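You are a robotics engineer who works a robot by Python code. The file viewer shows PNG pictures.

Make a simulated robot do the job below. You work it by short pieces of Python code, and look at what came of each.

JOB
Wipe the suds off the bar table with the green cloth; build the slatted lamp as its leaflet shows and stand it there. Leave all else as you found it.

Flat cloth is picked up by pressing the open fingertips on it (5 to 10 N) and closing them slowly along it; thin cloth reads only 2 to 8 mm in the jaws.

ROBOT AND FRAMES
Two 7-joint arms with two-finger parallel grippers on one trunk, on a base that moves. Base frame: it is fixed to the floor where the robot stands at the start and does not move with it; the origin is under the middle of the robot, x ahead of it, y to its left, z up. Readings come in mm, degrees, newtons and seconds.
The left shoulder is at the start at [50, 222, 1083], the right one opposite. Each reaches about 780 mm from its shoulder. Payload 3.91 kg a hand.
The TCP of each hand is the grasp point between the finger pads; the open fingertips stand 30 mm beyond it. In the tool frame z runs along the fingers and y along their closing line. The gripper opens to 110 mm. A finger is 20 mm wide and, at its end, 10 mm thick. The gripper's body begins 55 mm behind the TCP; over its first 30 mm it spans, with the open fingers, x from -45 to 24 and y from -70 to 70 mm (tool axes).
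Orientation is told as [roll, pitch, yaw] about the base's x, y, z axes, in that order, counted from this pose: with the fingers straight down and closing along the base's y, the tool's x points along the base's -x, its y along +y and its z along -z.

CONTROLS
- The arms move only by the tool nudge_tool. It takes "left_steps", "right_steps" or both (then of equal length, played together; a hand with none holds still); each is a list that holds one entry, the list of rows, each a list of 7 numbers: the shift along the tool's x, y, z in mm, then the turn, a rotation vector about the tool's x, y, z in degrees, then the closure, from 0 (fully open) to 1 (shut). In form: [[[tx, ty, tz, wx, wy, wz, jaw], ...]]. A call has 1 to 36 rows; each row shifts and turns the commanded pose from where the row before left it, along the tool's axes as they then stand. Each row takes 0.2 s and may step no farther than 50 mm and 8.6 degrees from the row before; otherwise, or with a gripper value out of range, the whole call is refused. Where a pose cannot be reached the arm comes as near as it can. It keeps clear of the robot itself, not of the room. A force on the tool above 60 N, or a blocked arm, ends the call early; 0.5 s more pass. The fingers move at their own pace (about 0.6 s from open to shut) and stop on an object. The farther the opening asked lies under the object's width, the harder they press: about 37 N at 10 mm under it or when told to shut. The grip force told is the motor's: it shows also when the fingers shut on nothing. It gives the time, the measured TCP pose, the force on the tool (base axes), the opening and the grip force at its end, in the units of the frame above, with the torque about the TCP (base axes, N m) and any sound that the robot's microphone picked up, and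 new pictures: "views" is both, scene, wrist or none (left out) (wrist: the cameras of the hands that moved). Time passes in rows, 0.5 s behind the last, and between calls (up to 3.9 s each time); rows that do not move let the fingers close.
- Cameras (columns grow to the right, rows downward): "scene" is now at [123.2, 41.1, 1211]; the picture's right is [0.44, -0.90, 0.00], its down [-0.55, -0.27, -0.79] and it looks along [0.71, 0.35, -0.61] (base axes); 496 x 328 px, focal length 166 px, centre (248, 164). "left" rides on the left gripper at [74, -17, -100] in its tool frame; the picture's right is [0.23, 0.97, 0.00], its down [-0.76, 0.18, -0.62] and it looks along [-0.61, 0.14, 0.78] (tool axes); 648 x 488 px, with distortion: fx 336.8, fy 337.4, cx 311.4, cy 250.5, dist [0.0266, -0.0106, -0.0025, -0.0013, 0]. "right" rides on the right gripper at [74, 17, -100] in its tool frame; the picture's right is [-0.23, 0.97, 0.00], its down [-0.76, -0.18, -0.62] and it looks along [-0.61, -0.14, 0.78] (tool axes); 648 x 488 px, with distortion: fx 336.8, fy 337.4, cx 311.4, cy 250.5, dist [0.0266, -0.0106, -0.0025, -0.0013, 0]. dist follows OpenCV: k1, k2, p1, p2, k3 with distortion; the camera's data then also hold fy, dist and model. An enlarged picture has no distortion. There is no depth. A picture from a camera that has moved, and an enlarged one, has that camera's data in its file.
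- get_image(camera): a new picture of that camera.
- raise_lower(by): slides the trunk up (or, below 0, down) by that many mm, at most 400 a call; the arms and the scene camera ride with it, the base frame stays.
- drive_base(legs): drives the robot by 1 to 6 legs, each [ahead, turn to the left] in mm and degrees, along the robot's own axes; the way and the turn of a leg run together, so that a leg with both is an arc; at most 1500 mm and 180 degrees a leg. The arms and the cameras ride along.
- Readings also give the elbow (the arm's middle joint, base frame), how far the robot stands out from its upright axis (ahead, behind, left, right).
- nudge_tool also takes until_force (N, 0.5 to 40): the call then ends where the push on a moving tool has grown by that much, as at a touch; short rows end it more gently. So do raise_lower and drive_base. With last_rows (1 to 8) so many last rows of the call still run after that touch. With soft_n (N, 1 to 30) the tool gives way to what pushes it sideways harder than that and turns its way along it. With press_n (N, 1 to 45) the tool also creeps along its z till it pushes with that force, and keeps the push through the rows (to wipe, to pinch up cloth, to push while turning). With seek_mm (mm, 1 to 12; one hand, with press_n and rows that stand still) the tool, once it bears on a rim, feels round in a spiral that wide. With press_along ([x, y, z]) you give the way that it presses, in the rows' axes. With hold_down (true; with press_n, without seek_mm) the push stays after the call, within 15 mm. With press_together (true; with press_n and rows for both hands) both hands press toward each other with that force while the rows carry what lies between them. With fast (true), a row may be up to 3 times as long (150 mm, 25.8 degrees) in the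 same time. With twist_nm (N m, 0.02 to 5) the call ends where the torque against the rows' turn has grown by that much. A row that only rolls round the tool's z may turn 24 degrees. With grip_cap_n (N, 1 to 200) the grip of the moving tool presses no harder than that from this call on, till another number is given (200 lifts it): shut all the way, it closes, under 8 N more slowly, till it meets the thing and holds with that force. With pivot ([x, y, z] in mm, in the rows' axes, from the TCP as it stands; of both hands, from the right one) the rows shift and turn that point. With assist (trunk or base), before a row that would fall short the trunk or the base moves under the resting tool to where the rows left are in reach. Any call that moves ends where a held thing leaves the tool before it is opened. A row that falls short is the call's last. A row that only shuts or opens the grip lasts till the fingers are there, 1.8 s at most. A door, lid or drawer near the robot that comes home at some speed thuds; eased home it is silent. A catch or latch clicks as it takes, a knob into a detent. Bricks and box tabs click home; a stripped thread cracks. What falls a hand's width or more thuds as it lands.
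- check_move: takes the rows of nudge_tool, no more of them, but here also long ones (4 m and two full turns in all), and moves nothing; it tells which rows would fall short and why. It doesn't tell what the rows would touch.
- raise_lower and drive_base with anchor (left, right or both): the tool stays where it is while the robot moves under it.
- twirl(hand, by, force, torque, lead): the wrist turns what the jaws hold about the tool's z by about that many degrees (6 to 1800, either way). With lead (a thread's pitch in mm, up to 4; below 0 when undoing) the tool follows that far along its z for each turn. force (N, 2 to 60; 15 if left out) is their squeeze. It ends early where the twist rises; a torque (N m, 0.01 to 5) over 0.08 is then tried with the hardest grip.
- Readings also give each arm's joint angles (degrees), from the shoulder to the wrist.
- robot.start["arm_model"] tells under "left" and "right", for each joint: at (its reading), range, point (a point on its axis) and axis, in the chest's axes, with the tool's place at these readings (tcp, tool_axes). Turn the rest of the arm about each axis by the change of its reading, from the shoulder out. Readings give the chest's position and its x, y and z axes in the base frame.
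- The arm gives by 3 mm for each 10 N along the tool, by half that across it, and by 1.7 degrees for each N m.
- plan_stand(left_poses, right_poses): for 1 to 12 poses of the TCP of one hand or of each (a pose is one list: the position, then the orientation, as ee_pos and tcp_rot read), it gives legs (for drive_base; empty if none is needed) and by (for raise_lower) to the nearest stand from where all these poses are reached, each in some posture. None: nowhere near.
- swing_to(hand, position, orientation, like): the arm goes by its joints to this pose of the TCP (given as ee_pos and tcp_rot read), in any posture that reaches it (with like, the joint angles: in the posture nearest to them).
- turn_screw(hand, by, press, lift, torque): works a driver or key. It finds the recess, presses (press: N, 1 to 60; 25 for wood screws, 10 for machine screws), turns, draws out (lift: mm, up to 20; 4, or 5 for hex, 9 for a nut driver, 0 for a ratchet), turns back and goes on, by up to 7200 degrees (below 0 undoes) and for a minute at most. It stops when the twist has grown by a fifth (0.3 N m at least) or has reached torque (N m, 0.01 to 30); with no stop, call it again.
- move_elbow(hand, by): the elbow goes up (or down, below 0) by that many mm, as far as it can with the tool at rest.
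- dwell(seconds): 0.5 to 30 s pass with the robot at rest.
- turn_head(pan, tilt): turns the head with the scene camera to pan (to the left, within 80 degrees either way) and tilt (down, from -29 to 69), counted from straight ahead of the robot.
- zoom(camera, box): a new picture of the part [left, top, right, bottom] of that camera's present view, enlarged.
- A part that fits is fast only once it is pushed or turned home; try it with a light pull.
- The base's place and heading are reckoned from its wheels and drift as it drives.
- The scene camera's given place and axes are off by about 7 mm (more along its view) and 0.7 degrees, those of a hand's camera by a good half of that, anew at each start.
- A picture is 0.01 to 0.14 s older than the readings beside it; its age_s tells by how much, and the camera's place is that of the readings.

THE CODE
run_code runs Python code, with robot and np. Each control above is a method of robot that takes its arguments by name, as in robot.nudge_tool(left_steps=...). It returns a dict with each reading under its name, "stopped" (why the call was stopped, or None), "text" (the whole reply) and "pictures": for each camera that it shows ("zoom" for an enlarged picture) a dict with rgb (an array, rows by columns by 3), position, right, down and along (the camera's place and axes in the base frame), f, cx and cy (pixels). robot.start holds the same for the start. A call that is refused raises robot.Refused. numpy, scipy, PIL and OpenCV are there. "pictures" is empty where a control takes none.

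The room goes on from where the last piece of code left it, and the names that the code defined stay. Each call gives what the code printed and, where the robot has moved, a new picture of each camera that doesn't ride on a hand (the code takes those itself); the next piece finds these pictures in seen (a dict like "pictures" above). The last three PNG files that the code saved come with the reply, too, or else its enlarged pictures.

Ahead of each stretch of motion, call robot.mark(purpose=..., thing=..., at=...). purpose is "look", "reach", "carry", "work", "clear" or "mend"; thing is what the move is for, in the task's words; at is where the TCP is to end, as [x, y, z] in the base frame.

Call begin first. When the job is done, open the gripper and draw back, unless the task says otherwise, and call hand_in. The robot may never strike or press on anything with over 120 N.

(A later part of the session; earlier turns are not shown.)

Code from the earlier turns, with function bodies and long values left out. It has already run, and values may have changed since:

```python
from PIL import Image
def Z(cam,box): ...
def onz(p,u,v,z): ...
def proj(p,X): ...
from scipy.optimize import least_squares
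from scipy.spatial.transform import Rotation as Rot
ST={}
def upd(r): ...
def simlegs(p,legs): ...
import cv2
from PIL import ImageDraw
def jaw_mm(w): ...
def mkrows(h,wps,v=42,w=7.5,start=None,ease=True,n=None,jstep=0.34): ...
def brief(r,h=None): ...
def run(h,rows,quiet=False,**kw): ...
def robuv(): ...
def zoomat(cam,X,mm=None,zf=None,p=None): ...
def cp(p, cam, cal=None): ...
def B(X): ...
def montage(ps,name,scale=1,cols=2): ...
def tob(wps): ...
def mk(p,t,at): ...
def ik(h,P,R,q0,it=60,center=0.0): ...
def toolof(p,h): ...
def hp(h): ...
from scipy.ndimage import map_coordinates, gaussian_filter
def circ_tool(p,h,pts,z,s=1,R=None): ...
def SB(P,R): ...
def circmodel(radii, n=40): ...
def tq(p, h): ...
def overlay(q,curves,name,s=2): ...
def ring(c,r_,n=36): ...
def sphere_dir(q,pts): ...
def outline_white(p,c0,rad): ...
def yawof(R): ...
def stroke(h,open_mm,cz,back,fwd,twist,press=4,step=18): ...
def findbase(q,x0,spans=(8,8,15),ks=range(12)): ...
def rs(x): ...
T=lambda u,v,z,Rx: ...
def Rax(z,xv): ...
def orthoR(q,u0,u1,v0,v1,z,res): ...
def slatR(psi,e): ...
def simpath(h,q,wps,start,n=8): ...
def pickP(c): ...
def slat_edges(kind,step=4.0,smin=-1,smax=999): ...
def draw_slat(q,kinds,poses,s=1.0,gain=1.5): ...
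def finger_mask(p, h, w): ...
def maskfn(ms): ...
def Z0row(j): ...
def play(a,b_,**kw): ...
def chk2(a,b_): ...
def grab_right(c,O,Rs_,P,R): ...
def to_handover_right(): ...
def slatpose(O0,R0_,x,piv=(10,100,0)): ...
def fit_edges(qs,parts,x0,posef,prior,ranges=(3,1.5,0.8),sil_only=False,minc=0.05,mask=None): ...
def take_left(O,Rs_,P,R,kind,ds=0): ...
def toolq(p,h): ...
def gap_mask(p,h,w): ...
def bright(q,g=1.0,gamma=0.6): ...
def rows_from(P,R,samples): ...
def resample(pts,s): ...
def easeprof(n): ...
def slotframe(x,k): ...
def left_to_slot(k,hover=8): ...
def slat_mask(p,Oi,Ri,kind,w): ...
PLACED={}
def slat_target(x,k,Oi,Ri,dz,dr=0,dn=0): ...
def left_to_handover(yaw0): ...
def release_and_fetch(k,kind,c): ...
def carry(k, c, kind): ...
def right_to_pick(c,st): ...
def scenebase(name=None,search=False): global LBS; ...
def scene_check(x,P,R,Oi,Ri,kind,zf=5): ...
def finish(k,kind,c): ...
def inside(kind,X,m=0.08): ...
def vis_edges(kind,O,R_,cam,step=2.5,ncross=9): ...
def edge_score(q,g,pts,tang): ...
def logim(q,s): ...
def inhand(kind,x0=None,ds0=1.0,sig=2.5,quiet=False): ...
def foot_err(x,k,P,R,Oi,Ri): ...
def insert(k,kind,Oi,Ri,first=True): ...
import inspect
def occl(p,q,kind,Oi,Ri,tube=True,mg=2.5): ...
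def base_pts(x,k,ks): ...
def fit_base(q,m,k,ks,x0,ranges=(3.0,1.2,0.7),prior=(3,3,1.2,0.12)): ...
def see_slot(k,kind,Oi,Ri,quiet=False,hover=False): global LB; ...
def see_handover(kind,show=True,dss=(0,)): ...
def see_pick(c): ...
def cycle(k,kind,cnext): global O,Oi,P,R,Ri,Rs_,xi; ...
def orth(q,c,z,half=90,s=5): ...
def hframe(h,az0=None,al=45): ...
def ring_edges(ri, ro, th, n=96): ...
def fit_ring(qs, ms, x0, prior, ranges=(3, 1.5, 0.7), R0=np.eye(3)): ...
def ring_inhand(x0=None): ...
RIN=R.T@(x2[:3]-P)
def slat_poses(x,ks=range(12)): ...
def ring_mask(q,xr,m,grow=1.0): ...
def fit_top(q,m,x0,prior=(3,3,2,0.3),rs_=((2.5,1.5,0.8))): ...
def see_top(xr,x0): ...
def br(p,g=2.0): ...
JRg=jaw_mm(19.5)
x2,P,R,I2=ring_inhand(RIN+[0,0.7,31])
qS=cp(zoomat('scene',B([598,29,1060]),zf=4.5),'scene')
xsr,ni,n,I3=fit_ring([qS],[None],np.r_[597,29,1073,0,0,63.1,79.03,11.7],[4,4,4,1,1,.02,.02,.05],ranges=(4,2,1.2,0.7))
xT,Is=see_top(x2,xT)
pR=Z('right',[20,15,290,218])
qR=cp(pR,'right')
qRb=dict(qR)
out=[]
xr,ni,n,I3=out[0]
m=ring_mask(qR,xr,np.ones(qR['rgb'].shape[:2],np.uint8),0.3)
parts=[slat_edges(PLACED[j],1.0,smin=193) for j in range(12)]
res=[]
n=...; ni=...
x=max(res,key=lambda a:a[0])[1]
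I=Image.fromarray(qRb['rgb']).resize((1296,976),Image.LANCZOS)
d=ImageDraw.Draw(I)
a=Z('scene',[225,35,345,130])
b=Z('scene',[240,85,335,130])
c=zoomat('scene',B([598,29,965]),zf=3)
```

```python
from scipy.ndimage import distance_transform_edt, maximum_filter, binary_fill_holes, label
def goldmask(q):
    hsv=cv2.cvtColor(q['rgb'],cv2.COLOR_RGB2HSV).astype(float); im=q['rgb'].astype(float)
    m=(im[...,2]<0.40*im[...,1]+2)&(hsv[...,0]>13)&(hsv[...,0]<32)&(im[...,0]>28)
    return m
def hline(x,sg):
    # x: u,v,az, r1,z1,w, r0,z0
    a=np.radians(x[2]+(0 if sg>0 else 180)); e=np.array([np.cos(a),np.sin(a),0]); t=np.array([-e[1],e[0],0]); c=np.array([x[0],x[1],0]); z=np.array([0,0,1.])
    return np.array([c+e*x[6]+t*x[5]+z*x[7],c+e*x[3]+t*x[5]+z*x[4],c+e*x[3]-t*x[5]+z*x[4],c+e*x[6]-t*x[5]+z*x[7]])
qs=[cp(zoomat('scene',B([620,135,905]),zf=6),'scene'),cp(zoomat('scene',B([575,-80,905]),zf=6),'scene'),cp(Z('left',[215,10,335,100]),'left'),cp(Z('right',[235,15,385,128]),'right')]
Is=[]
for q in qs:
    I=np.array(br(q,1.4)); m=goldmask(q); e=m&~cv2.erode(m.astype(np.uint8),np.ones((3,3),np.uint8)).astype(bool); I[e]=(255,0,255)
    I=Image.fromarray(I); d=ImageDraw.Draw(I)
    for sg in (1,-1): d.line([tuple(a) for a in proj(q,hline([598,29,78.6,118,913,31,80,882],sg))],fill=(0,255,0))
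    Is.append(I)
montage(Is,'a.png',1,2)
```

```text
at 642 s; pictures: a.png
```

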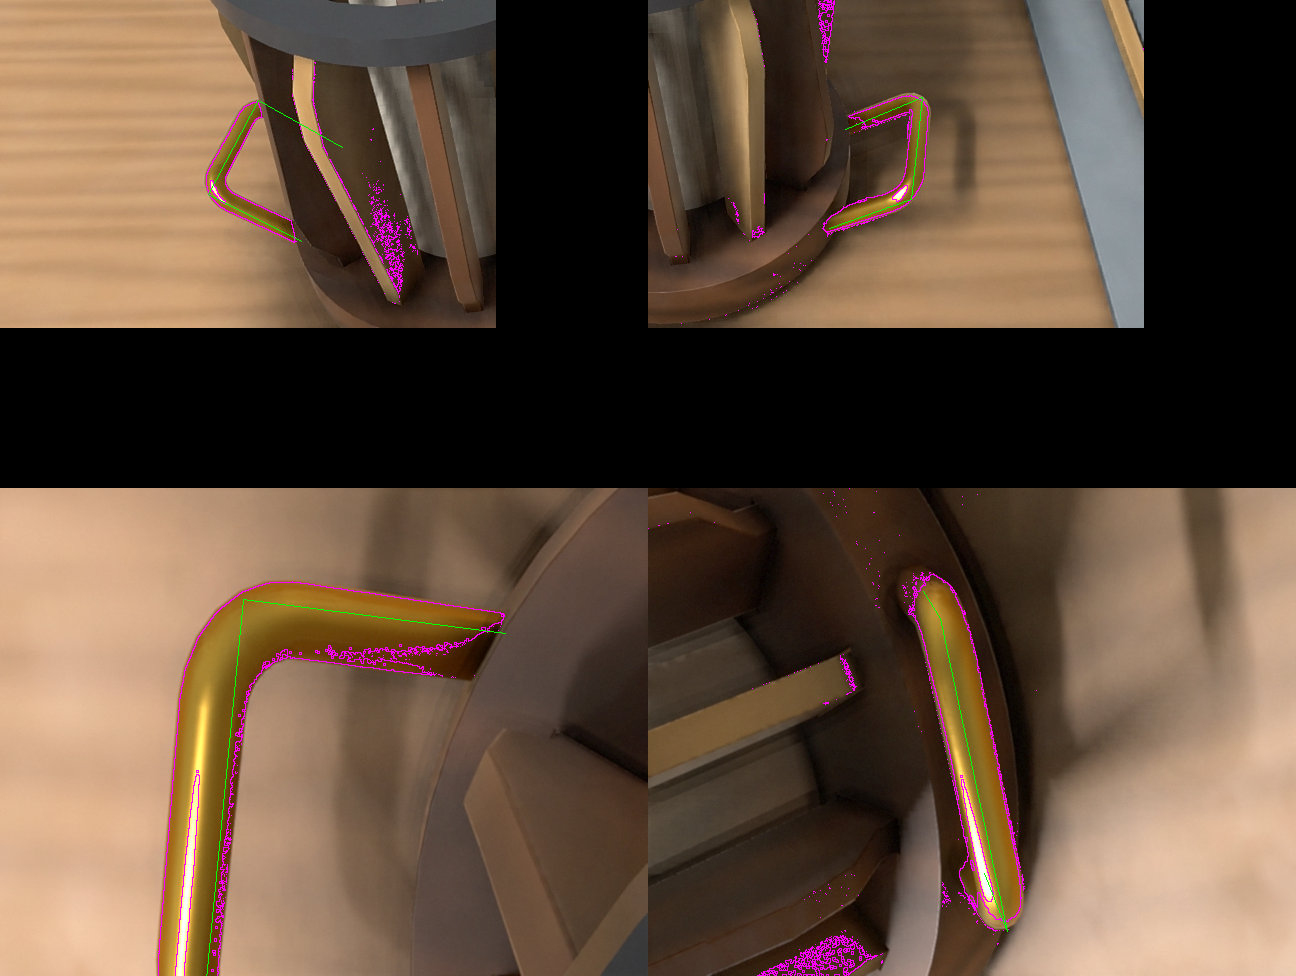

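```python
def hsil(q,L,rho):
    out=[]
    for a,b,f0,f1 in ((L[0],L[1],0.25,0.75),(L[1],L[2],0.17,0.83),(L[2],L[3],0.25,0.75)):
        t=(b-a)/np.linalg.norm(b-a); X=a+(b-a)*np.linspace(f0,f1,12)[:,None]; n=np.cross(t,X-q['position']); n/=np.linalg.norm(n,axis=1)[:,None]
        for s in (1,-1): out.append(np.stack([X+s*rho*n,s*n],1))
    return np.concatenate(out)
def fit_handles(views,x0,prior,getL,ranges=(3,1.5,0.7),masks=None):
    x=np.array(x0,float); Gs=[]
    for q in views:
        im=gaussian_filter(q['rgb'].astype(float),(0.9,0.9,0)); Gs.append(np.log((im[...,1]+6)/(im[...,2]+6)))
    for rg in ranges:
        obs=[]
        for i,(q,g) in enumerate(zip(views,Gs)):
            S=hsil(q,*getL(x,i)); s=np.arange(-rg-.4,rg+.41,0.05); c=proj(q,S[:,0][:,None]+s[None,:,None]*S[:,1][:,None]); h,w=g.shape
            v=map_coordinates(g,[c[...,1]-.5,c[...,0]-.5],order=1,mode='nearest'); d=v[:,:-16]-v[:,16:]; j=d.argmax(1); ar=np.arange(len(j))
            ok=(d[ar,j]>0.12)&(j>0)&(j<d.shape[1]-1)&(c[...,0].min(1)>1)&(c[...,0].max(1)<w-1)&(c[...,1].min(1)>1)&(c[...,1].max(1)<h-1)
            if masks is not None and masks[i] is not None: cc=c[:,len(s)//2]; ok&=masks[i][np.clip(cc[:,1].astype(int),0,h-1),np.clip(cc[:,0].astype(int),0,w-1)]>0
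            nn=proj(q,S[:,0]+S[:,1]*.5)-proj(q,S[:,0]-S[:,1]*.5); nn/=(nn**2).sum(1)[:,None]
            obs.append((ok,c[ar,j+8],nn))
        def rs(y):
            r_=np.concatenate([((proj(q,hsil(q,*getL(y,i))[:,0])-o[1])*o[2]).sum(1)[o[0]] for i,(q,o) in enumerate(zip(views,obs))])/0.2; k=max(rg*1.3,1.2)
            return np.r_[np.sign(r_)*k*np.sqrt(np.log1p((r_/k)**2)),(y-x0)/np.array(prior)]
        f=least_squares(rs,x); x=f.x
    r_=f.fun[:-len(x)]
    return x,int((np.abs(r_)<1).sum()),len(r_),[overlay(q,[hsil(q,*getL(x,i))[:,0]],None,1) for i,q in enumerate(views)]
# x: az,r1,z1,w,r0,z0,rho, scene(3), left(3), right(3)
def getL(x,i):
    o=x[7:10] if i<2 else x[10:13] if i==2 else x[13:16]
    return hline([o[0],o[1],x[0],x[1],x[2],x[3],x[4],x[5]],1 if i in (0,2) else -1)+[0,0,o[2]],x[6]
x0=np.r_[78.6,118,14.5,30.5,80,-16,4.75, 598.3,29.4,898.2, 597.7,30.5,899.5, 599.6,25.5,898.4]
xh,ni,n,Is=fit_handles(qs,x0,[0.3,3,3,2,.01,3,1, .3,.3,.3, 1.5,1.5,1, 1.5,2,1],getL)
print(xh.round(2),ni,n); montage(Is,'a.png',1,2)
```

```text
[ 78.81 118.4   15.99  29.74  80.   -13.4    4.31 598.33  29.26 898.05 598.66  31.24 901.14 599.66  26.34 898.93] 143 218
at 642 s; pictures: a.png
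```

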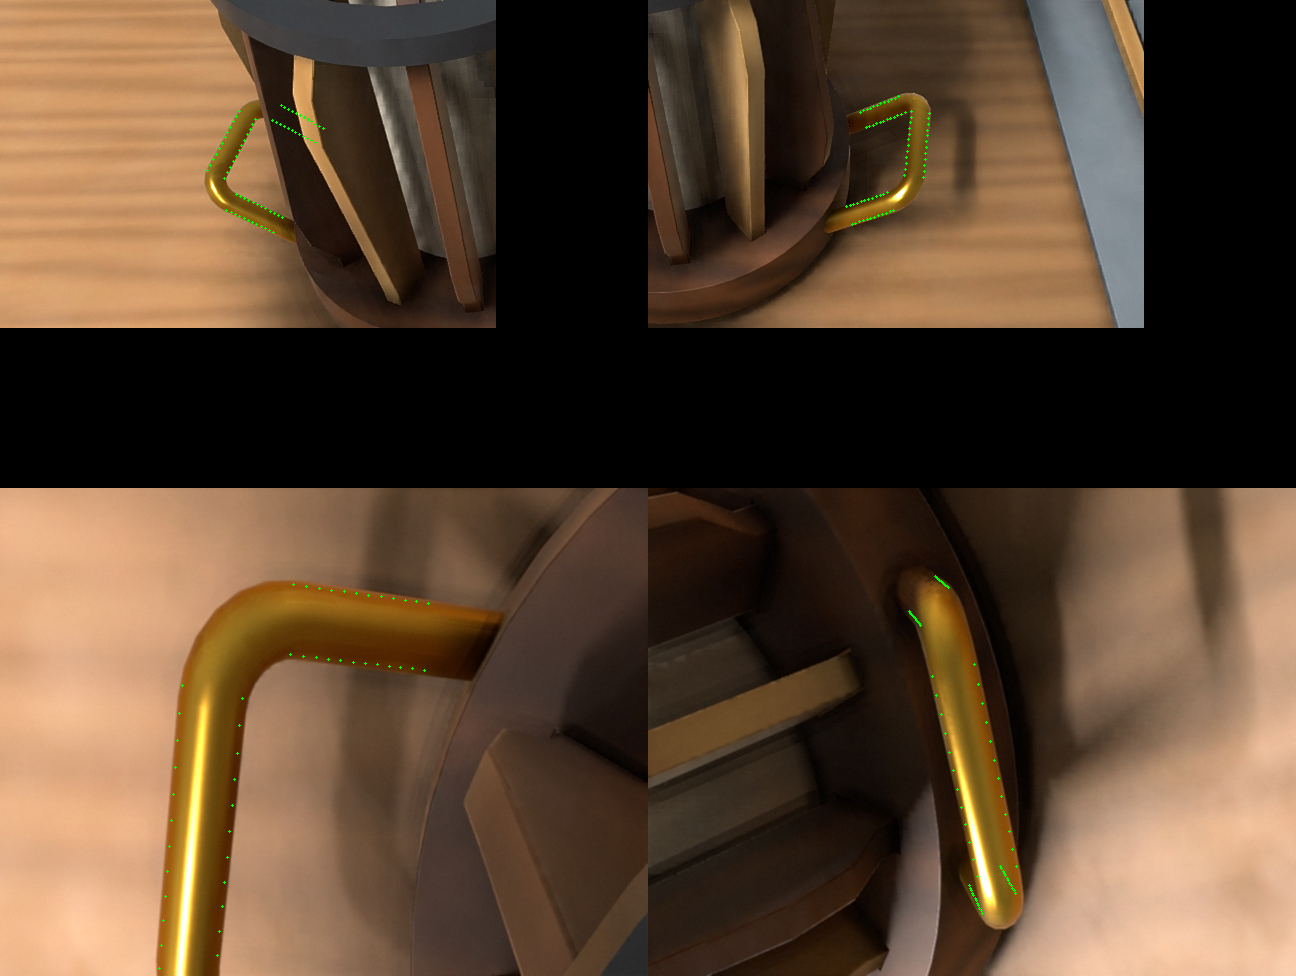

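```python
CL=np.array([598.2,30.8,899.8]); CR=np.array([599.6,26.3,898.9]); AZ=78.8; AL=48
HF={h:hframe(h,AZ,AL) for h in ('left','right')}
BAR={'left':CL+HF['left'][0]*118.4+[0,0,16],'right':CR+HF['right'][0]*118.4+[0,0,16]}
for h in ('left','right'):
    Rh=HF[h][1]; q0=ST[h+'_joint angles']
    for nm,d in (('pre',-Rh[:,2]*60),('grasp',0),('carry',[0,-30,115]),('over',[125,-30,115]),('place',[125,-30,75])):
        q0,err,el=ik(h,BAR[h]-Rh[:,2]*14+d,Rh,q0,center=0.05); print(h,nm,q0.round(0),round(err,2),el.round(0))
JH=jaw_mm(36)
P,R=hp('left'); eLh,RLh=HF['left']; Rm=lambda al:hframe('left',AZ,al)[1]
wl=[(np.r_[CL[:2],1128]+eLh*125,Rm(10),JH),(np.r_[CL[:2],1085]+eLh*190,Rm(28),JH),(BAR['left']-RLh[:,2]*105+[0,0,8],RLh,JH),(BAR['left']-RLh[:,2]*60,RLh,JH)]
a=mkrows('left',tob(wl),start=SB(P,R),v=36)
P,R=hp('right'); RRh=HF['right'][1]
b_=mkrows('right',tob([(BAR['right']-RRh[:,2]*60,RRh,JH)]),start=SB(P,R),n=len(a))
print(len(a),chk2(a,b_))
mk('reach','lamp handles',BAR['left']-RLh[:,2]*14)
r=play(a,b_); brief(r)
montage([bright(robot.get_image(camera=h)['pictures'][h]) for h in ('left','right')],'a.png',1,2)
```

```text
left pre [ 85.  55. -96.  79. -42.  74.  -0.] 0.0 [ 391.  431. 1146.]
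left grasp [ 76.  52. -90.  83. -48.  67.   4.] 0.0 [ 398.  421. 1116.]
left carry [ 86.  52. -84.  89. -48.  74.  19.] 0.0 [ 406.  419. 1154.]
left over [ 89.  24. -85.  36. -47.  91.   1.] 0.0 [ 489.  301. 1160.]
left place [ 85.  23. -85.  35. -47.  89.  -2.] 0.0 [ 489.  298. 1140.]
right pre [ 77.  65. -90. 119. -74.  40.  53.] 0.0 [ 363. -508. 1133.]
right grasp [ 69.  55. -88. 115. -86.  37.  61.] 0.0 [ 396. -480. 1100.]
right carry [ 79.  62. -77. 119. -73.  51.  63.] 0.0 [ 377. -501. 1140.]
right over [ 80.  45. -75.  86. -66.  60.  46.] 0.0 [ 444. -442. 1131.]
right place [ 75.  44. -75.  86. -68.  57.  43.] 0.0 [ 441. -441. 1112.]
9 True
left uv [632.1 189.5 951.2] rot [47.9, -0.1, -169.2] F [-0.3, -0.3, -0.1] M [-0.01, -0.01, 0.01] w 36.1 gf 0.0 q [89.6, 52.5, -106.8, 78.4, -36.1, 69.4, -4.3]
right uv [ 566.2 -134.5  956.5] rot [-47.9, 0.0, -169.0] F [-0.2, 0.7, 0.5] M [0.02, 0.01, -0.03] w 34.9 gf 0.0 q [81.3, 62.7, -97.1, 118.3, -74.0, 35.9, 53.8]
  t 644.3 stopped None ["left joints allow a turn about the tool's z of: [180.0, -190.0]", "right joints allow a turn about the tool's z of: [160.0, -230.0]", 'stops so far: 1']
at 644 s; pictures: scene, a.png
```

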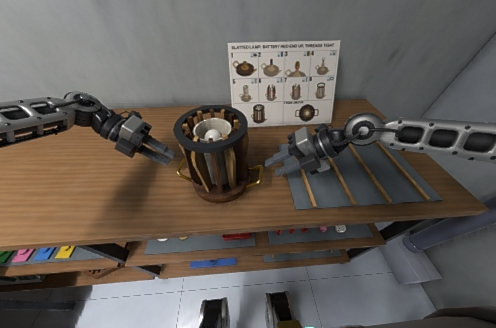

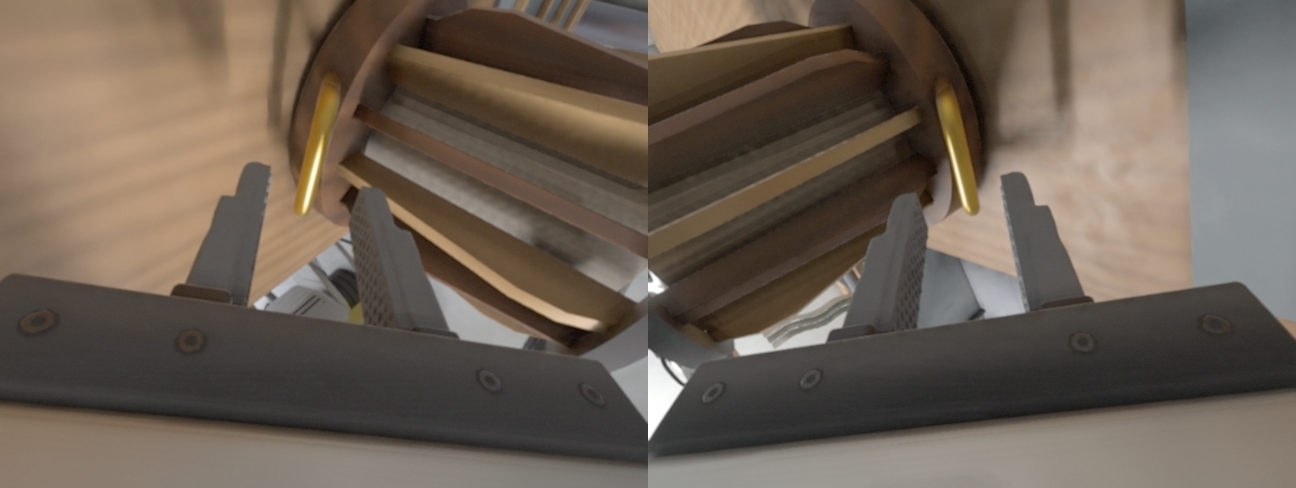

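```python
def see_bar(h,C0):
    P,R=hp(h); c=proj(cp(robot.get_image(camera=h)['pictures'][h],h),np.array(C0)+HF[h][0]*118.4+[0,0,16])
    p=Z(h,[int(c[0]-125),int(c[1]-94),int(c[0]+125),int(c[1]+94)]); q=cp(p,h); P,R=toolof(p,h); m=cv2.erode(gap_mask(p,h,ST[h+'_grip_width']),np.ones((5,5),np.uint8))
    gl=lambda x,i:(hline([x[0],x[1],x[3],118.4,16,29.74,80,-13.4],1 if h=='left' else -1)+[0,0,x[2]],x[4])
    out=[fit_handles([q],np.r_[np.array(C0)+R[:,1]*d,AZ,4.4],[1.5,1.5,1.5,0.2,0.3],gl,masks=[m]) for d in (-3,0,3)]; out.sort(key=lambda a:-a[1]); x,ni,n,Is=out[0]
    bar=gl(x,0)[0][1:3].mean(0); print(h,x.round(2),ni,n,'bar in tool',(R.T@(bar-P)).round(2),'axes',np.degrees(Rot.from_matrix(R.T@HF[h][1]).as_rotvec()).round(2))
    return x[:3],bar,P,R,Is[0]
oL=see_bar('left',CL); oR=see_bar('right',CR); montage([oL[4],oR[4]],'a.png',1,2)
```

```text
left [602.81  31.66 896.44  78.27   4.46] 44 60 bar in tool [ 4.46  0.15 57.68] axes [-0.06  0.21 -0.1 ]
right [598.63  26.31 898.6   78.83   4.52] 40 59 bar in tool [-0.    0.61 61.85] axes [ 0.18 -0.03 -0.14]
at 644 s; pictures: a.png
```

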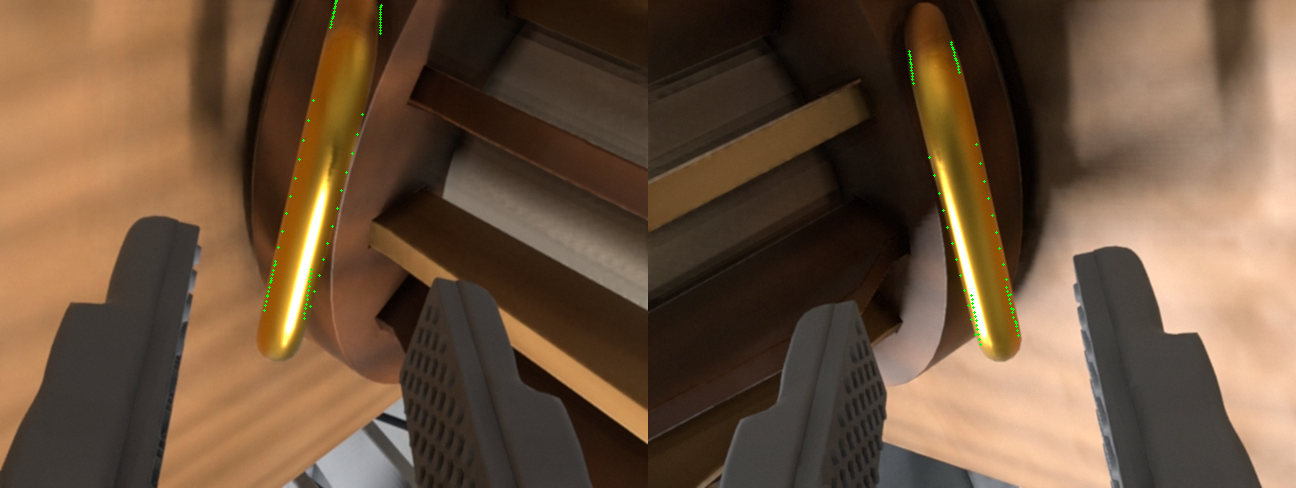

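```python
def hoverlay(h,C,box):
    p=Z(h,box); q=cp(p,h); L=hline([C[0],C[1],AZ,118.4,16,29.74,80,-13.4],1 if h=='left' else -1)+[0,0,C[2]]
    # rounded corners
    pts=[L[0]]
    for i in (1,2):
        a=L[i]+(L[i-1]-L[i])/np.linalg.norm(L[i-1]-L[i])*8; b=L[i]+(L[i+1]-L[i])/np.linalg.norm(L[i+1]-L[i])*8
        pts+=[(1-t)**2*a+2*t*(1-t)*L[i]+t*t*b for t in np.linspace(0,1,7)]
    pts.append(L[3]); pp,_=resample(pts,np.linspace(0,1,300)); m=np.zeros(q['rgb'].shape[:2],np.uint8)
    for X in pp:
        c=proj(q,X); cv2.circle(m,(int(c[0]*16),int(c[1]*16)),int(16*4.6*q['f']/((X-q['position'])@q['along'])),1,-1,shift=4)
    I=np.array(br(q,1.3)); I[(m>0)&~(cv2.erode(m,np.ones((3,3),np.uint8))>0)]=(0,255,0); return Image.fromarray(I)
montage([hoverlay('left',oL[0],[200,50,440,231]),hoverlay('left',oL[0]-oL[3][:,0]*4.5,[200,50,440,231]),hoverlay('right',oR[0],[200,50,440,231])],'a.png',1,2)
print(oL[2],oR[2],BAR)
```

```text
[631.06 190.54 950.97] [ 566.85 -134.4   956.57] {'left': array([621.2 , 146.95, 915.8 ]), 'right': array([576.6 , -89.85, 914.9 ])}
at 644 s; pictures: a.png
```

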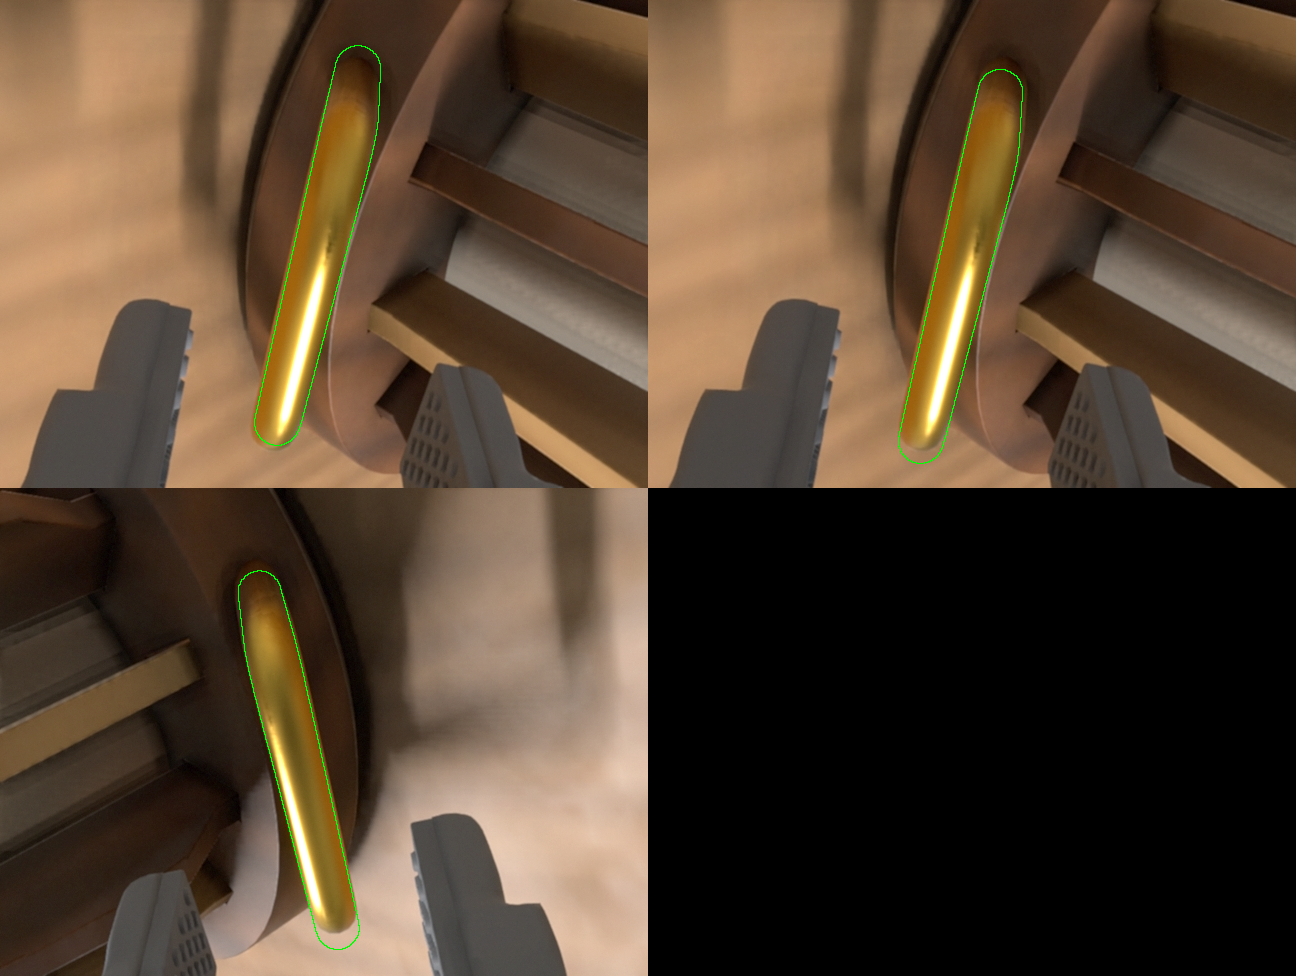

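```python
J2=jaw_mm(26)
dl=np.array([2.5,0.0,58-12]); dr=np.array([1.5,0.5,62.5-12])
fr=np.array([0.2,0.33,0.3,0.17])
a=[[*map(float,dl*f),0,0,0,float(JH+(J2-JH)*c)] for f,c in zip(fr,np.cumsum(fr))]; b_=[[*map(float,dr*f),0,0,0,float(JH+(J2-JH)*c)] for f,c in zip(fr,np.cumsum(fr))]
r=play(a,b_); brief(r)
oL=see_bar('left',oL[0]-oL[3][:,0]*1.5); oR=see_bar('right',oR[0]+oR[3][:,0]*1.5); montage([oL[4],oR[4],zoomat('scene',B([620,135,915]),zf=5),zoomat('scene',B([575,-80,915]),zf=5)],'a.png',1,2)
```

```text
left uv [628.3 155.7 923.4] rot [47.8, 0.0, -169.4] F [-0.2, -0.7, 0.1] M [0.01, 0.01, -0.03] w 25.7 gf 0.0 q [87.7, 49.2, -109.2, 80.5, -35.6, 62.6, -4.1]
right uv [575.7 -97.4 920.6] rot [-47.9, 0.2, -168.9] F [0.4, -0.7, 0.5] M [0.02, 0.0, -0.02] w 26.1 gf 0.0 q [79.7, 54.2, -101.5, 114.2, -81.1, 29.6, 59.3]
  t 645.8 stopped None ["left joints allow a turn about the tool's z of: [180.0, -190.0]", "right joints allow a turn about the tool's z of: [190.0, -230.0]", 'stops so far: 1']
left [603.01  30.76 896.3   78.51   4.56] 37 39 bar in tool [ 2.55 -1.68 15.13] axes [-0.24  0.2  -0.19]
right [600.53  25.98 896.94  78.53   4.33] 43 55 bar in tool [ 1.04  0.26 11.93] axes [ 0.18 -0.07  0.17]
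at 646 s; pictures: scene, a.png
```

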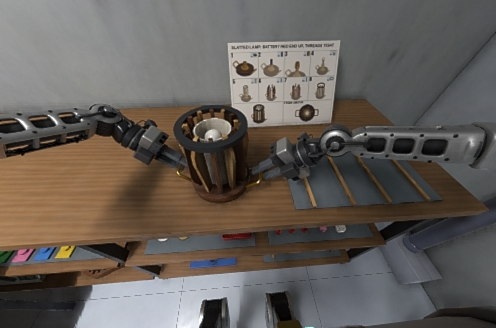

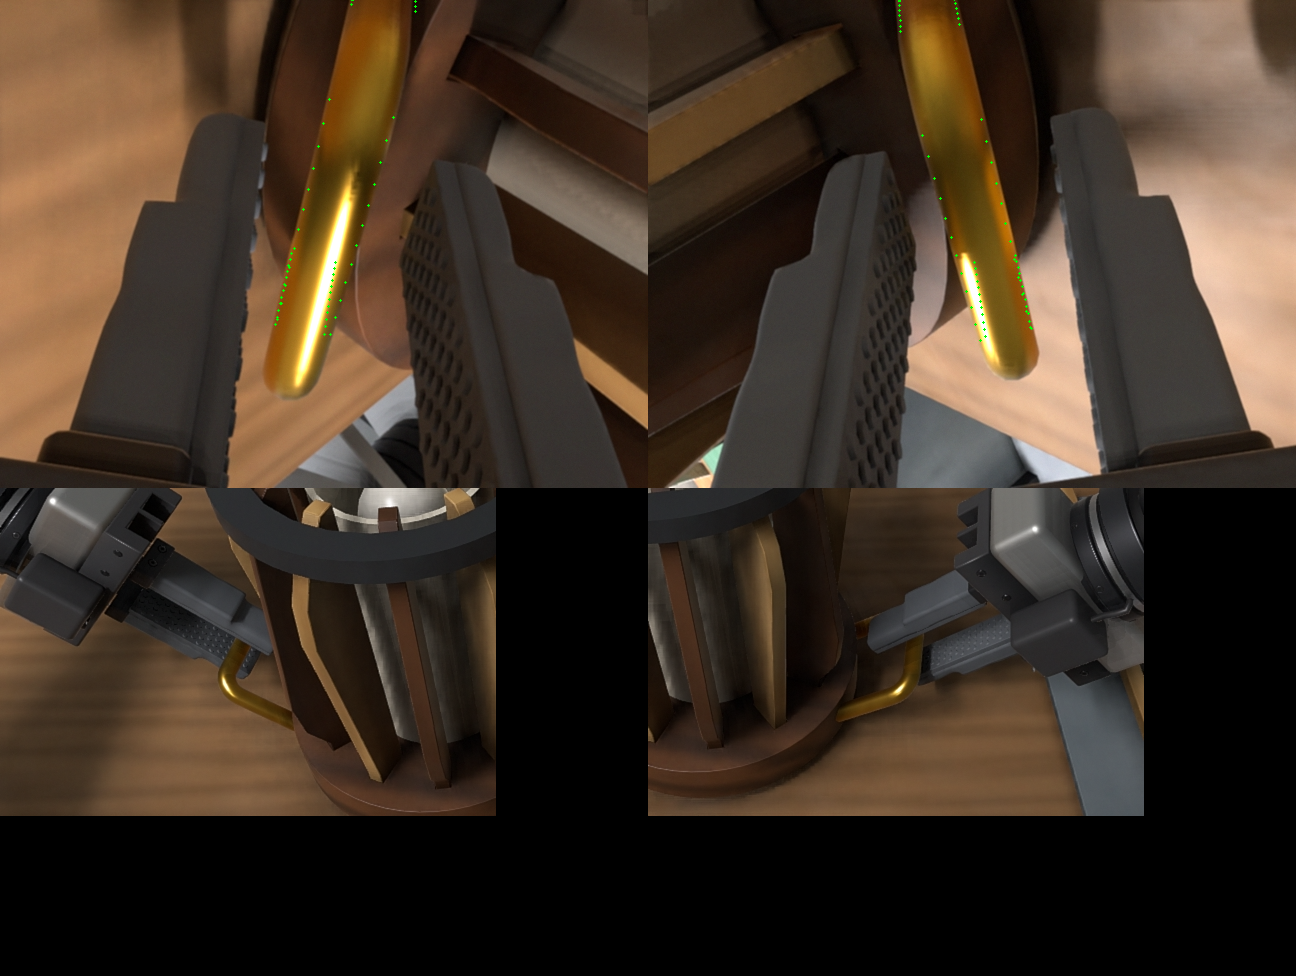

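```python
r=play([[0,-1.7,2.5,0,0,0,J2],Z0row(1)],[Z0row(J2),Z0row(1)]); brief(r)
assert 6<r['left_grip_width']<11 and 6<r['right_grip_width']<11
def shift2(ds,**kw):
    Rl=hp('left')[1]; Rr2=hp('right')[1]
    a=[[*map(float,Rl.T@np.array(d,float)),0,0,0,1.0] for d in ds]; b_=[[*map(float,Rr2.T@np.array(d,float)),0,0,0,1.0] for d in ds]
    return upd(robot.nudge_tool(left_steps=[a],right_steps=[b_],**kw))
mk('carry','lamp to the bar table',np.array([-1330,-750,1058.]))
r=shift2([[0,0,3],[0,0,6],[0,0,9],[0,0,8],[0,0,4]]); brief(r)
montage([zoomat('scene',B([598,29,1000]),zf=2.5),bright(robot.get_image(camera='right')['pictures']['right'])],'a.png',1,2)
```

```text
left uv [628.1 155.8 921.7] rot [47.9, 0.0, -169.1] F [-1.4, 0.4, 3.1] M [-0.04, 0.02, -0.01] w 9.6 gf 37.2 q [87.4, 49.1, -109.1, 80.2, -35.6, 62.6, -4.4]
right uv [575.6 -97.2 920.9] rot [-48.1, 0.1, -168.9] F [0.2, 0.7, -0.1] M [0.02, 0.02, 0.01] w 9.7 gf 37.1 q [79.8, 54.2, -101.5, 114.2, -81.0, 29.6, 59.3]
  t 646.5 stopped None ["left joints allow a turn about the tool's z of: [180.0, -190.0]", "right joints allow a turn about the tool's z of: [190.0, -230.0]", 'stops so far: 1']
left uv [630.7 156.6 951.4] rot [47.7, -0.1, -169.2] F [-0.5, 0.5, -8.2] M [0.13, 0.04, 0.02] w 9.6 gf 37.1 q [90.9, 50.2, -108.4, 82.3, -36.2, 64.5, -0.8]
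right uv [578.6 -98.2 952. ] rot [-47.9, 0.2, -169.0] F [0.8, -2.1, -7.6] M [-0.07, -0.1, 0.02] w 9.7 gf 36.8 q [83.0, 55.4, -99.5, 116.3, -79.4, 33.1, 61.6]
  t 648.4 stopped None ["left joints allow a turn about the tool's z of: [180.0, -190.0]", "right joints allow a turn about the tool's z of: [180.0, -230.0]", 'stops so far: 1']
at 648 s; pictures: scene, a.png
```

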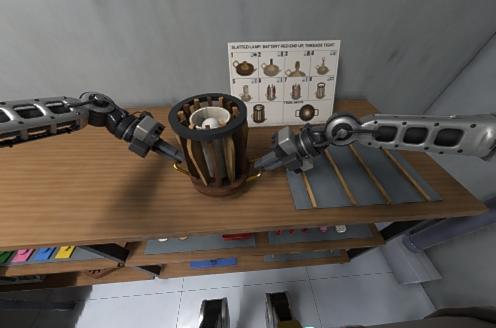

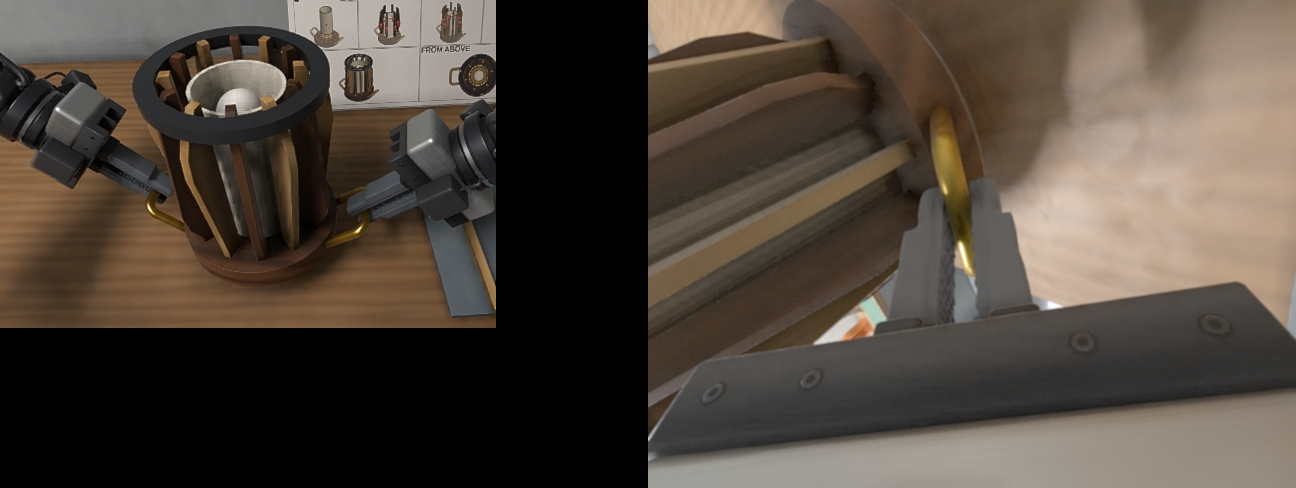

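```python
def lamp_tilt():
    Pl,Rl=hp('left'); Pr,Rr2=hp('right'); c=(Pl+Rl[:,2]*12+Pr+Rr2[:,2]*12)/2+[0,0,157.5]
    qS=cp(zoomat('scene',B(c),zf=2.5),'scene'); out=[]
    ax=(Pl-Pr)/np.linalg.norm(Pl-Pr); fw=np.cross(ax,[0,0,1.])
    for d in (-10,-5,0,5):
      for s_ in (-4,0,4): out.append(fit_ring([qS],[None],np.r_[c+fw*d+ax*s_,0,0,63.1,79.03,11.7],[8,8,6,4,4,.02,.02,.05],ranges=(5,3,1.5,0.7)))
    out.sort(key=lambda a:-a[1]); x,ni,n,I=out[0]; print('ring off (ahead,left,up)',round((x[:3]-c)@fw,1),round((x[:3]-c)@ax,1),round(x[2]-c[2],1),'tilt',x[3:5].round(2),ni,n); return I[0]
I0=lamp_tilt()
r=shift2([np.array([0,-0.3,1])*d for d in (4,10,16,20,18,12,5)]); brief(r)
r=upd(robot.raise_lower(by=60)); brief(r)
I1=lamp_tilt(); montage([I0,I1],'a.png',1,2); print(r['text'][-420:])
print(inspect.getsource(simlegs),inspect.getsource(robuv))
```

```text
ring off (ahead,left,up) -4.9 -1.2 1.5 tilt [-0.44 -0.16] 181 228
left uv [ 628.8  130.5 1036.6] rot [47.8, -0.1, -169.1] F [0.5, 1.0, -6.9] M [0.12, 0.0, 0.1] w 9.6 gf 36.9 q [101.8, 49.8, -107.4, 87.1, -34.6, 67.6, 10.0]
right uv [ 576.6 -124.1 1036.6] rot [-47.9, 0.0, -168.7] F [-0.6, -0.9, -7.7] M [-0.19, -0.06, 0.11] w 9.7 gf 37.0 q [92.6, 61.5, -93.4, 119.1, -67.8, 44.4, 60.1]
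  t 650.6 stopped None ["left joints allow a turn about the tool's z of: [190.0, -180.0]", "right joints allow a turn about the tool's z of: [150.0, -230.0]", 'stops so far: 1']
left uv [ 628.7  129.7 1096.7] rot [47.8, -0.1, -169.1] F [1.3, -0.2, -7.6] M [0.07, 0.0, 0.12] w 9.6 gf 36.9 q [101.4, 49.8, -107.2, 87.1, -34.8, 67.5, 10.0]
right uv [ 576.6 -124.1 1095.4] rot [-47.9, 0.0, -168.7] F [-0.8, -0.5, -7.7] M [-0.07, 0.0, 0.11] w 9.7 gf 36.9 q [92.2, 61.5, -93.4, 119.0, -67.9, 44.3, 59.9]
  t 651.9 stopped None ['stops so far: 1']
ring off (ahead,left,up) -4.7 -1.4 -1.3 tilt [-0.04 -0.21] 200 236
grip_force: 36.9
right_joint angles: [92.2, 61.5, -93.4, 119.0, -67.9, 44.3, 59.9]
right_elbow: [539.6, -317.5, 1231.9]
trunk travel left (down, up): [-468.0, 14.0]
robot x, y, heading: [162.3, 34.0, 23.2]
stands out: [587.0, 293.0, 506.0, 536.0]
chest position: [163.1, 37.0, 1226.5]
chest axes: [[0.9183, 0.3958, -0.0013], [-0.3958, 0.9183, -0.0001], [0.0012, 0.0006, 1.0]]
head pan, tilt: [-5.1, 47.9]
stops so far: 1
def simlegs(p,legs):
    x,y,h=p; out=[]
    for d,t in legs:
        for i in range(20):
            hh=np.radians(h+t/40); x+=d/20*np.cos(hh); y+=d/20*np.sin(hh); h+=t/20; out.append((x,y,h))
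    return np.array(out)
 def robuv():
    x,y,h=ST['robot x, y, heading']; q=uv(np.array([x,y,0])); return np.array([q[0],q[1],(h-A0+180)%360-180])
at 652 s; pictures: scene, a.png
```

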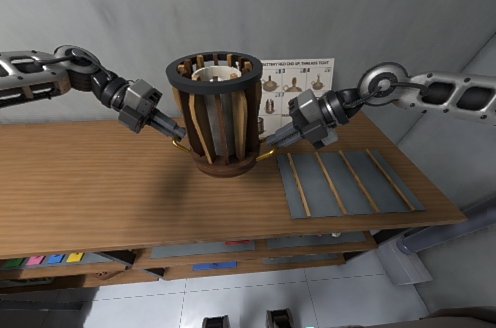

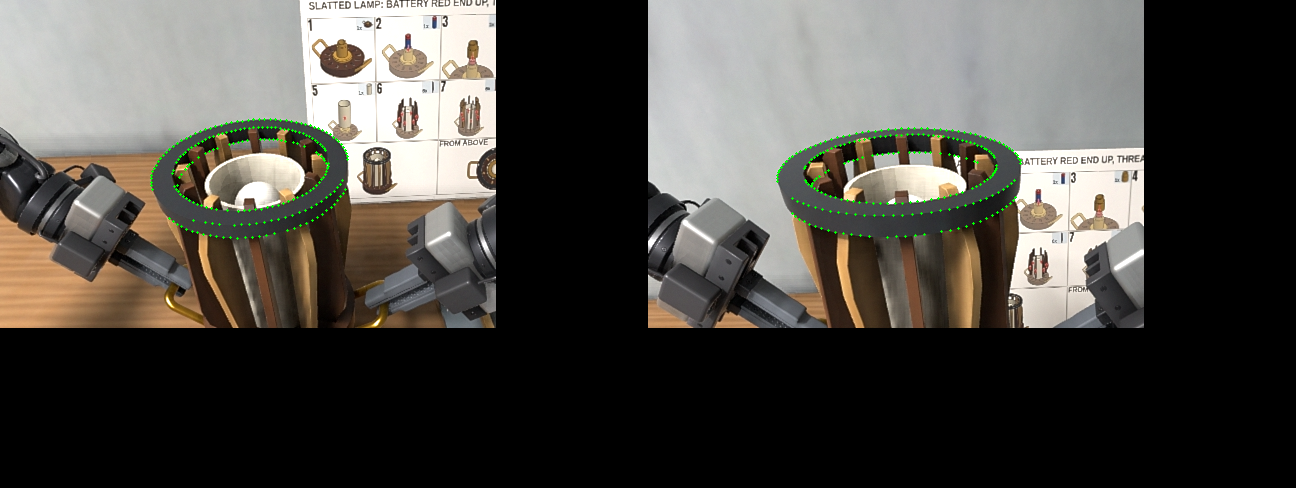

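```python
q=cp(robot.get_image(camera='scene')['pictures']['scene'],'scene')
print('floor marks',[onz(q,*a,0).round(0) for a in ((392,283),(432,278),(440,300),(465,326))])
legs=[[-220,-30],[0,-125],[200,-26],[900,0]]
S=simlegs(robuv(),legs); print(S[19::20].round(0))
mk('carry','lamp to the bar table',np.array([-1330,-750,1058.]))
r=upd(robot.drive_base(legs=legs)); brief(r); print(robuv()); print(r['text'][:300])
I1=lamp_tilt()
p=robot.get_image(camera='scene')['pictures']['scene']; Image.fromarray(p['rgb']).resize((1240,820),Image.LANCZOS).save('a.png')
```

```text
floor marks [array([ 367., -985.,    0.]), array([  375., -1270.,     0.]), array([  263., -1228.,     0.]), array([  143., -1275.,     0.])]
[[  -48.    23.   -29.]
 [  -48.    23.  -154.]
 [ -241.   -22.  -180.]
 [-1141.   -21.  -180.]]
left uv [-1580.2  -126.6  1096.5] rot [47.7, -0.1, 7.0] F [-0.3, 0.5, -7.8] M [-0.14, 0.04, 0.1] w 9.6 gf 37.2 q [101.2, 49.6, -106.9, 86.7, -34.8, 68.1, 9.7]
right uv [-1513.7   126.1  1095.4] rot [-48.0, 0.1, 7.7] F [-0.3, -0.1, -7.4] M [0.04, 0.07, 0.06] w 9.7 gf 37.4 q [92.2, 61.6, -93.3, 119.3, -68.3, 44.2, 60.4]
  t 664.8 stopped None ['stops so far: 1']
[-1110.35     6.09   177.67]
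time: 664.8
left_ee_pos: [-1414.8, -715.1, 1096.5]
left_tcp_rot: [47.7, -0.1, 7.0]
left_contact_force: [-0.3, 0.5, -7.8]
left_moment: [-0.14, 0.04, 0.1]
left_grip_width: 9.6
left_grip_force: 37.2
left_joint angles: [101.2, 49.6, -106.9, 86.7, -34.8, 68.1, 9.7]
left_elbow: [-1120.6, -912.2, 1262.3]
r
ring off (ahead,left,up) -7.1 -2.8 0.2 tilt [0.04 0.35] 196 238
at 665 s; pictures: scene, a.png
```

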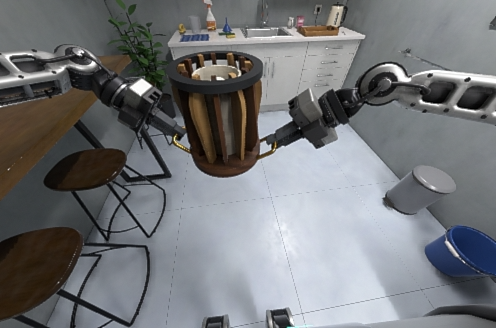

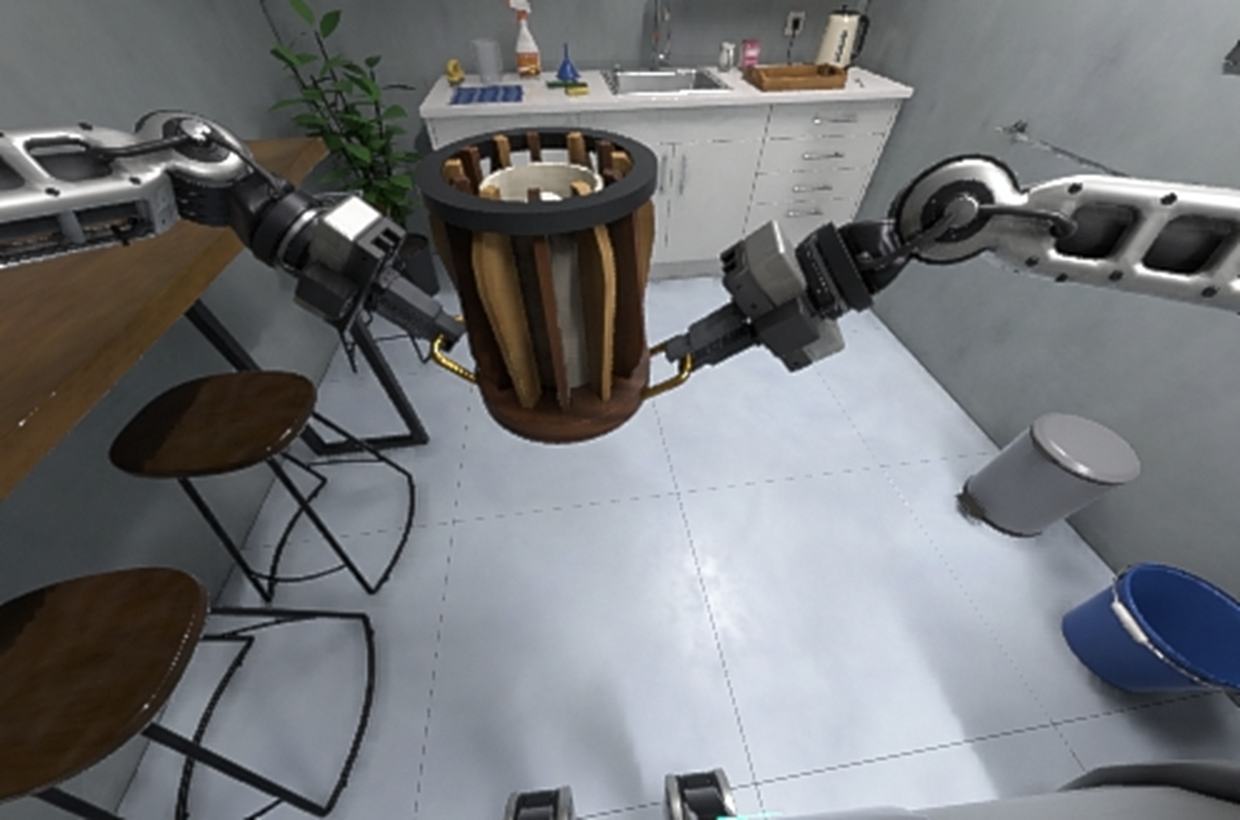

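```python
q=cp(p,'scene'); s=2.5
for nm,pts,z in (('edge',[(2,480),(120,366),(240,246),(326,153)],1002),('stool1 foot',[(328,812),(368,700),(368,618)],5),('stool2 foot',[(374,592),(411,520),(411,476)],5),('leg',[(428,441)],0),('seat',[(207,605),(160,705),(316,400)],740)):
    print(nm,[onz(q,a/s,b/s,z).round(0) for a,b in pts])
a=Z('scene',[0,45,150,200]); br(a,1.5).resize((int(a['rgb'].shape[1]*2),int(a['rgb'].shape[0]*2)),Image.LANCZOS).save('a.png'); qa=cp(a,'scene')
print(r['text'][-330:])
```

```text
edge [array([-1518.,  -544.,  1002.]), array([-1681.,  -540.,  1002.]), array([-1986.,  -540.,  1002.]), array([-2468.,  -556.,  1002.])]
stool1 foot [array([-1265.,  -665.,     5.]), array([-1477.,  -631.,     5.]), array([-1688.,  -687.,     5.])]
stool2 foot [array([-1763.,  -688.,     5.]), array([-1999.,  -624.,     5.]), array([-2186.,  -661.,     5.])]
leg [array([-2354.,  -629.,     0.])]
seat [array([-1481.,  -524.,   740.]), array([-1367.,  -520.,   740.]), array([-1868.,  -513.,   740.])]
2, -40.8, 1233.5]
trunk travel left (down, up): [-469.0, 14.0]
robot x, y, heading: [-1030.1, -414.5, -160.1]
stands out: [587.0, 293.0, 505.0, 536.0]
chest position: [-1027.0, -415.3, 1227.6]
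chest axes: [[-0.9408, -0.339, -0.0009], [0.339, -0.9408, -0.0001], [-0.0008, -0.0003, 1.0]]
head pan, tilt: [-5.1, 47.9]
stops so far: 1
at 665 s; pictures: a.png
```

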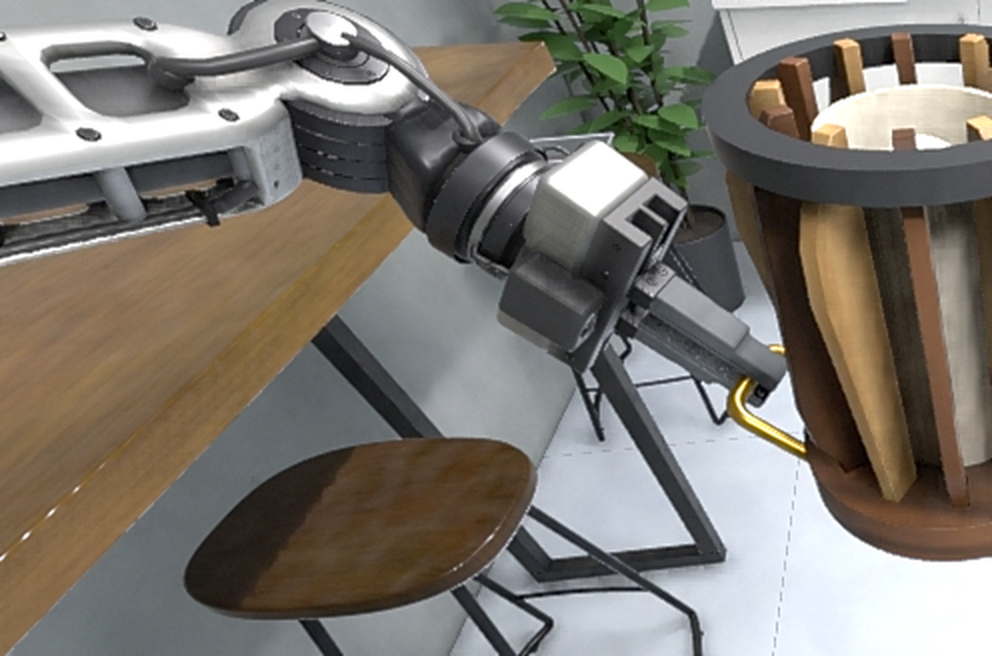

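```python
print([onz(qa,a_/2,b_/2,1002).round(0) for a_,b_ in ((0,556),(76,490),(330,243),(541,45))])
legs=[[110,0],[320,92.3]]
S=simlegs(robuv(),legs); print(S[19::20].round(0))
r=upd(robot.drive_base(legs=legs)); brief(r); print(robuv())
I1=lamp_tilt()
p=robot.get_image(camera='scene')['pictures']['scene']; Image.fromarray(bright(p)['rgb']).resize((1240,820),Image.LANCZOS).save('a.png')
montage([bright(robot.get_image(camera=h)['pictures'][h]) for h in ('left','right')],'b.png',1,2)
```

```text
[array([-1571.,  -586.,  1002.]), array([-1626.,  -584.,  1002.]), array([-1959.,  -597.,  1002.]), array([-2587.,  -611.,  1002.])]
[[-1220.    11.   178.]
 [-1427.  -188.   270.]]
left uv [-1281.2  -662.2  1097.2] rot [47.7, -0.2, 98.6] F [0.7, -0.3, -7.4] M [-0.02, -0.07, 0.06] w 9.6 gf 37.1 q [101.2, 49.6, -106.8, 86.6, -34.9, 68.2, 9.7]
right uv [-1534.3  -602.7  1095.8] rot [-47.9, 0.1, 99.2] F [-1.1, 0.6, -8.8] M [-0.04, 0.06, 0.01] w 9.7 gf 36.9 q [92.1, 61.5, -93.2, 119.3, -68.4, 44.1, 60.4]
  t 670.0 stopped None ['stops so far: 1', 'cut short: leg 2']
[-1424.84  -191.62   -91.03]
ring off (ahead,left,up) -5.3 -2.3 0.4 tilt [-0.33  0.05] 188 218
at 670 s; pictures: scene, a.png, b.png
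```

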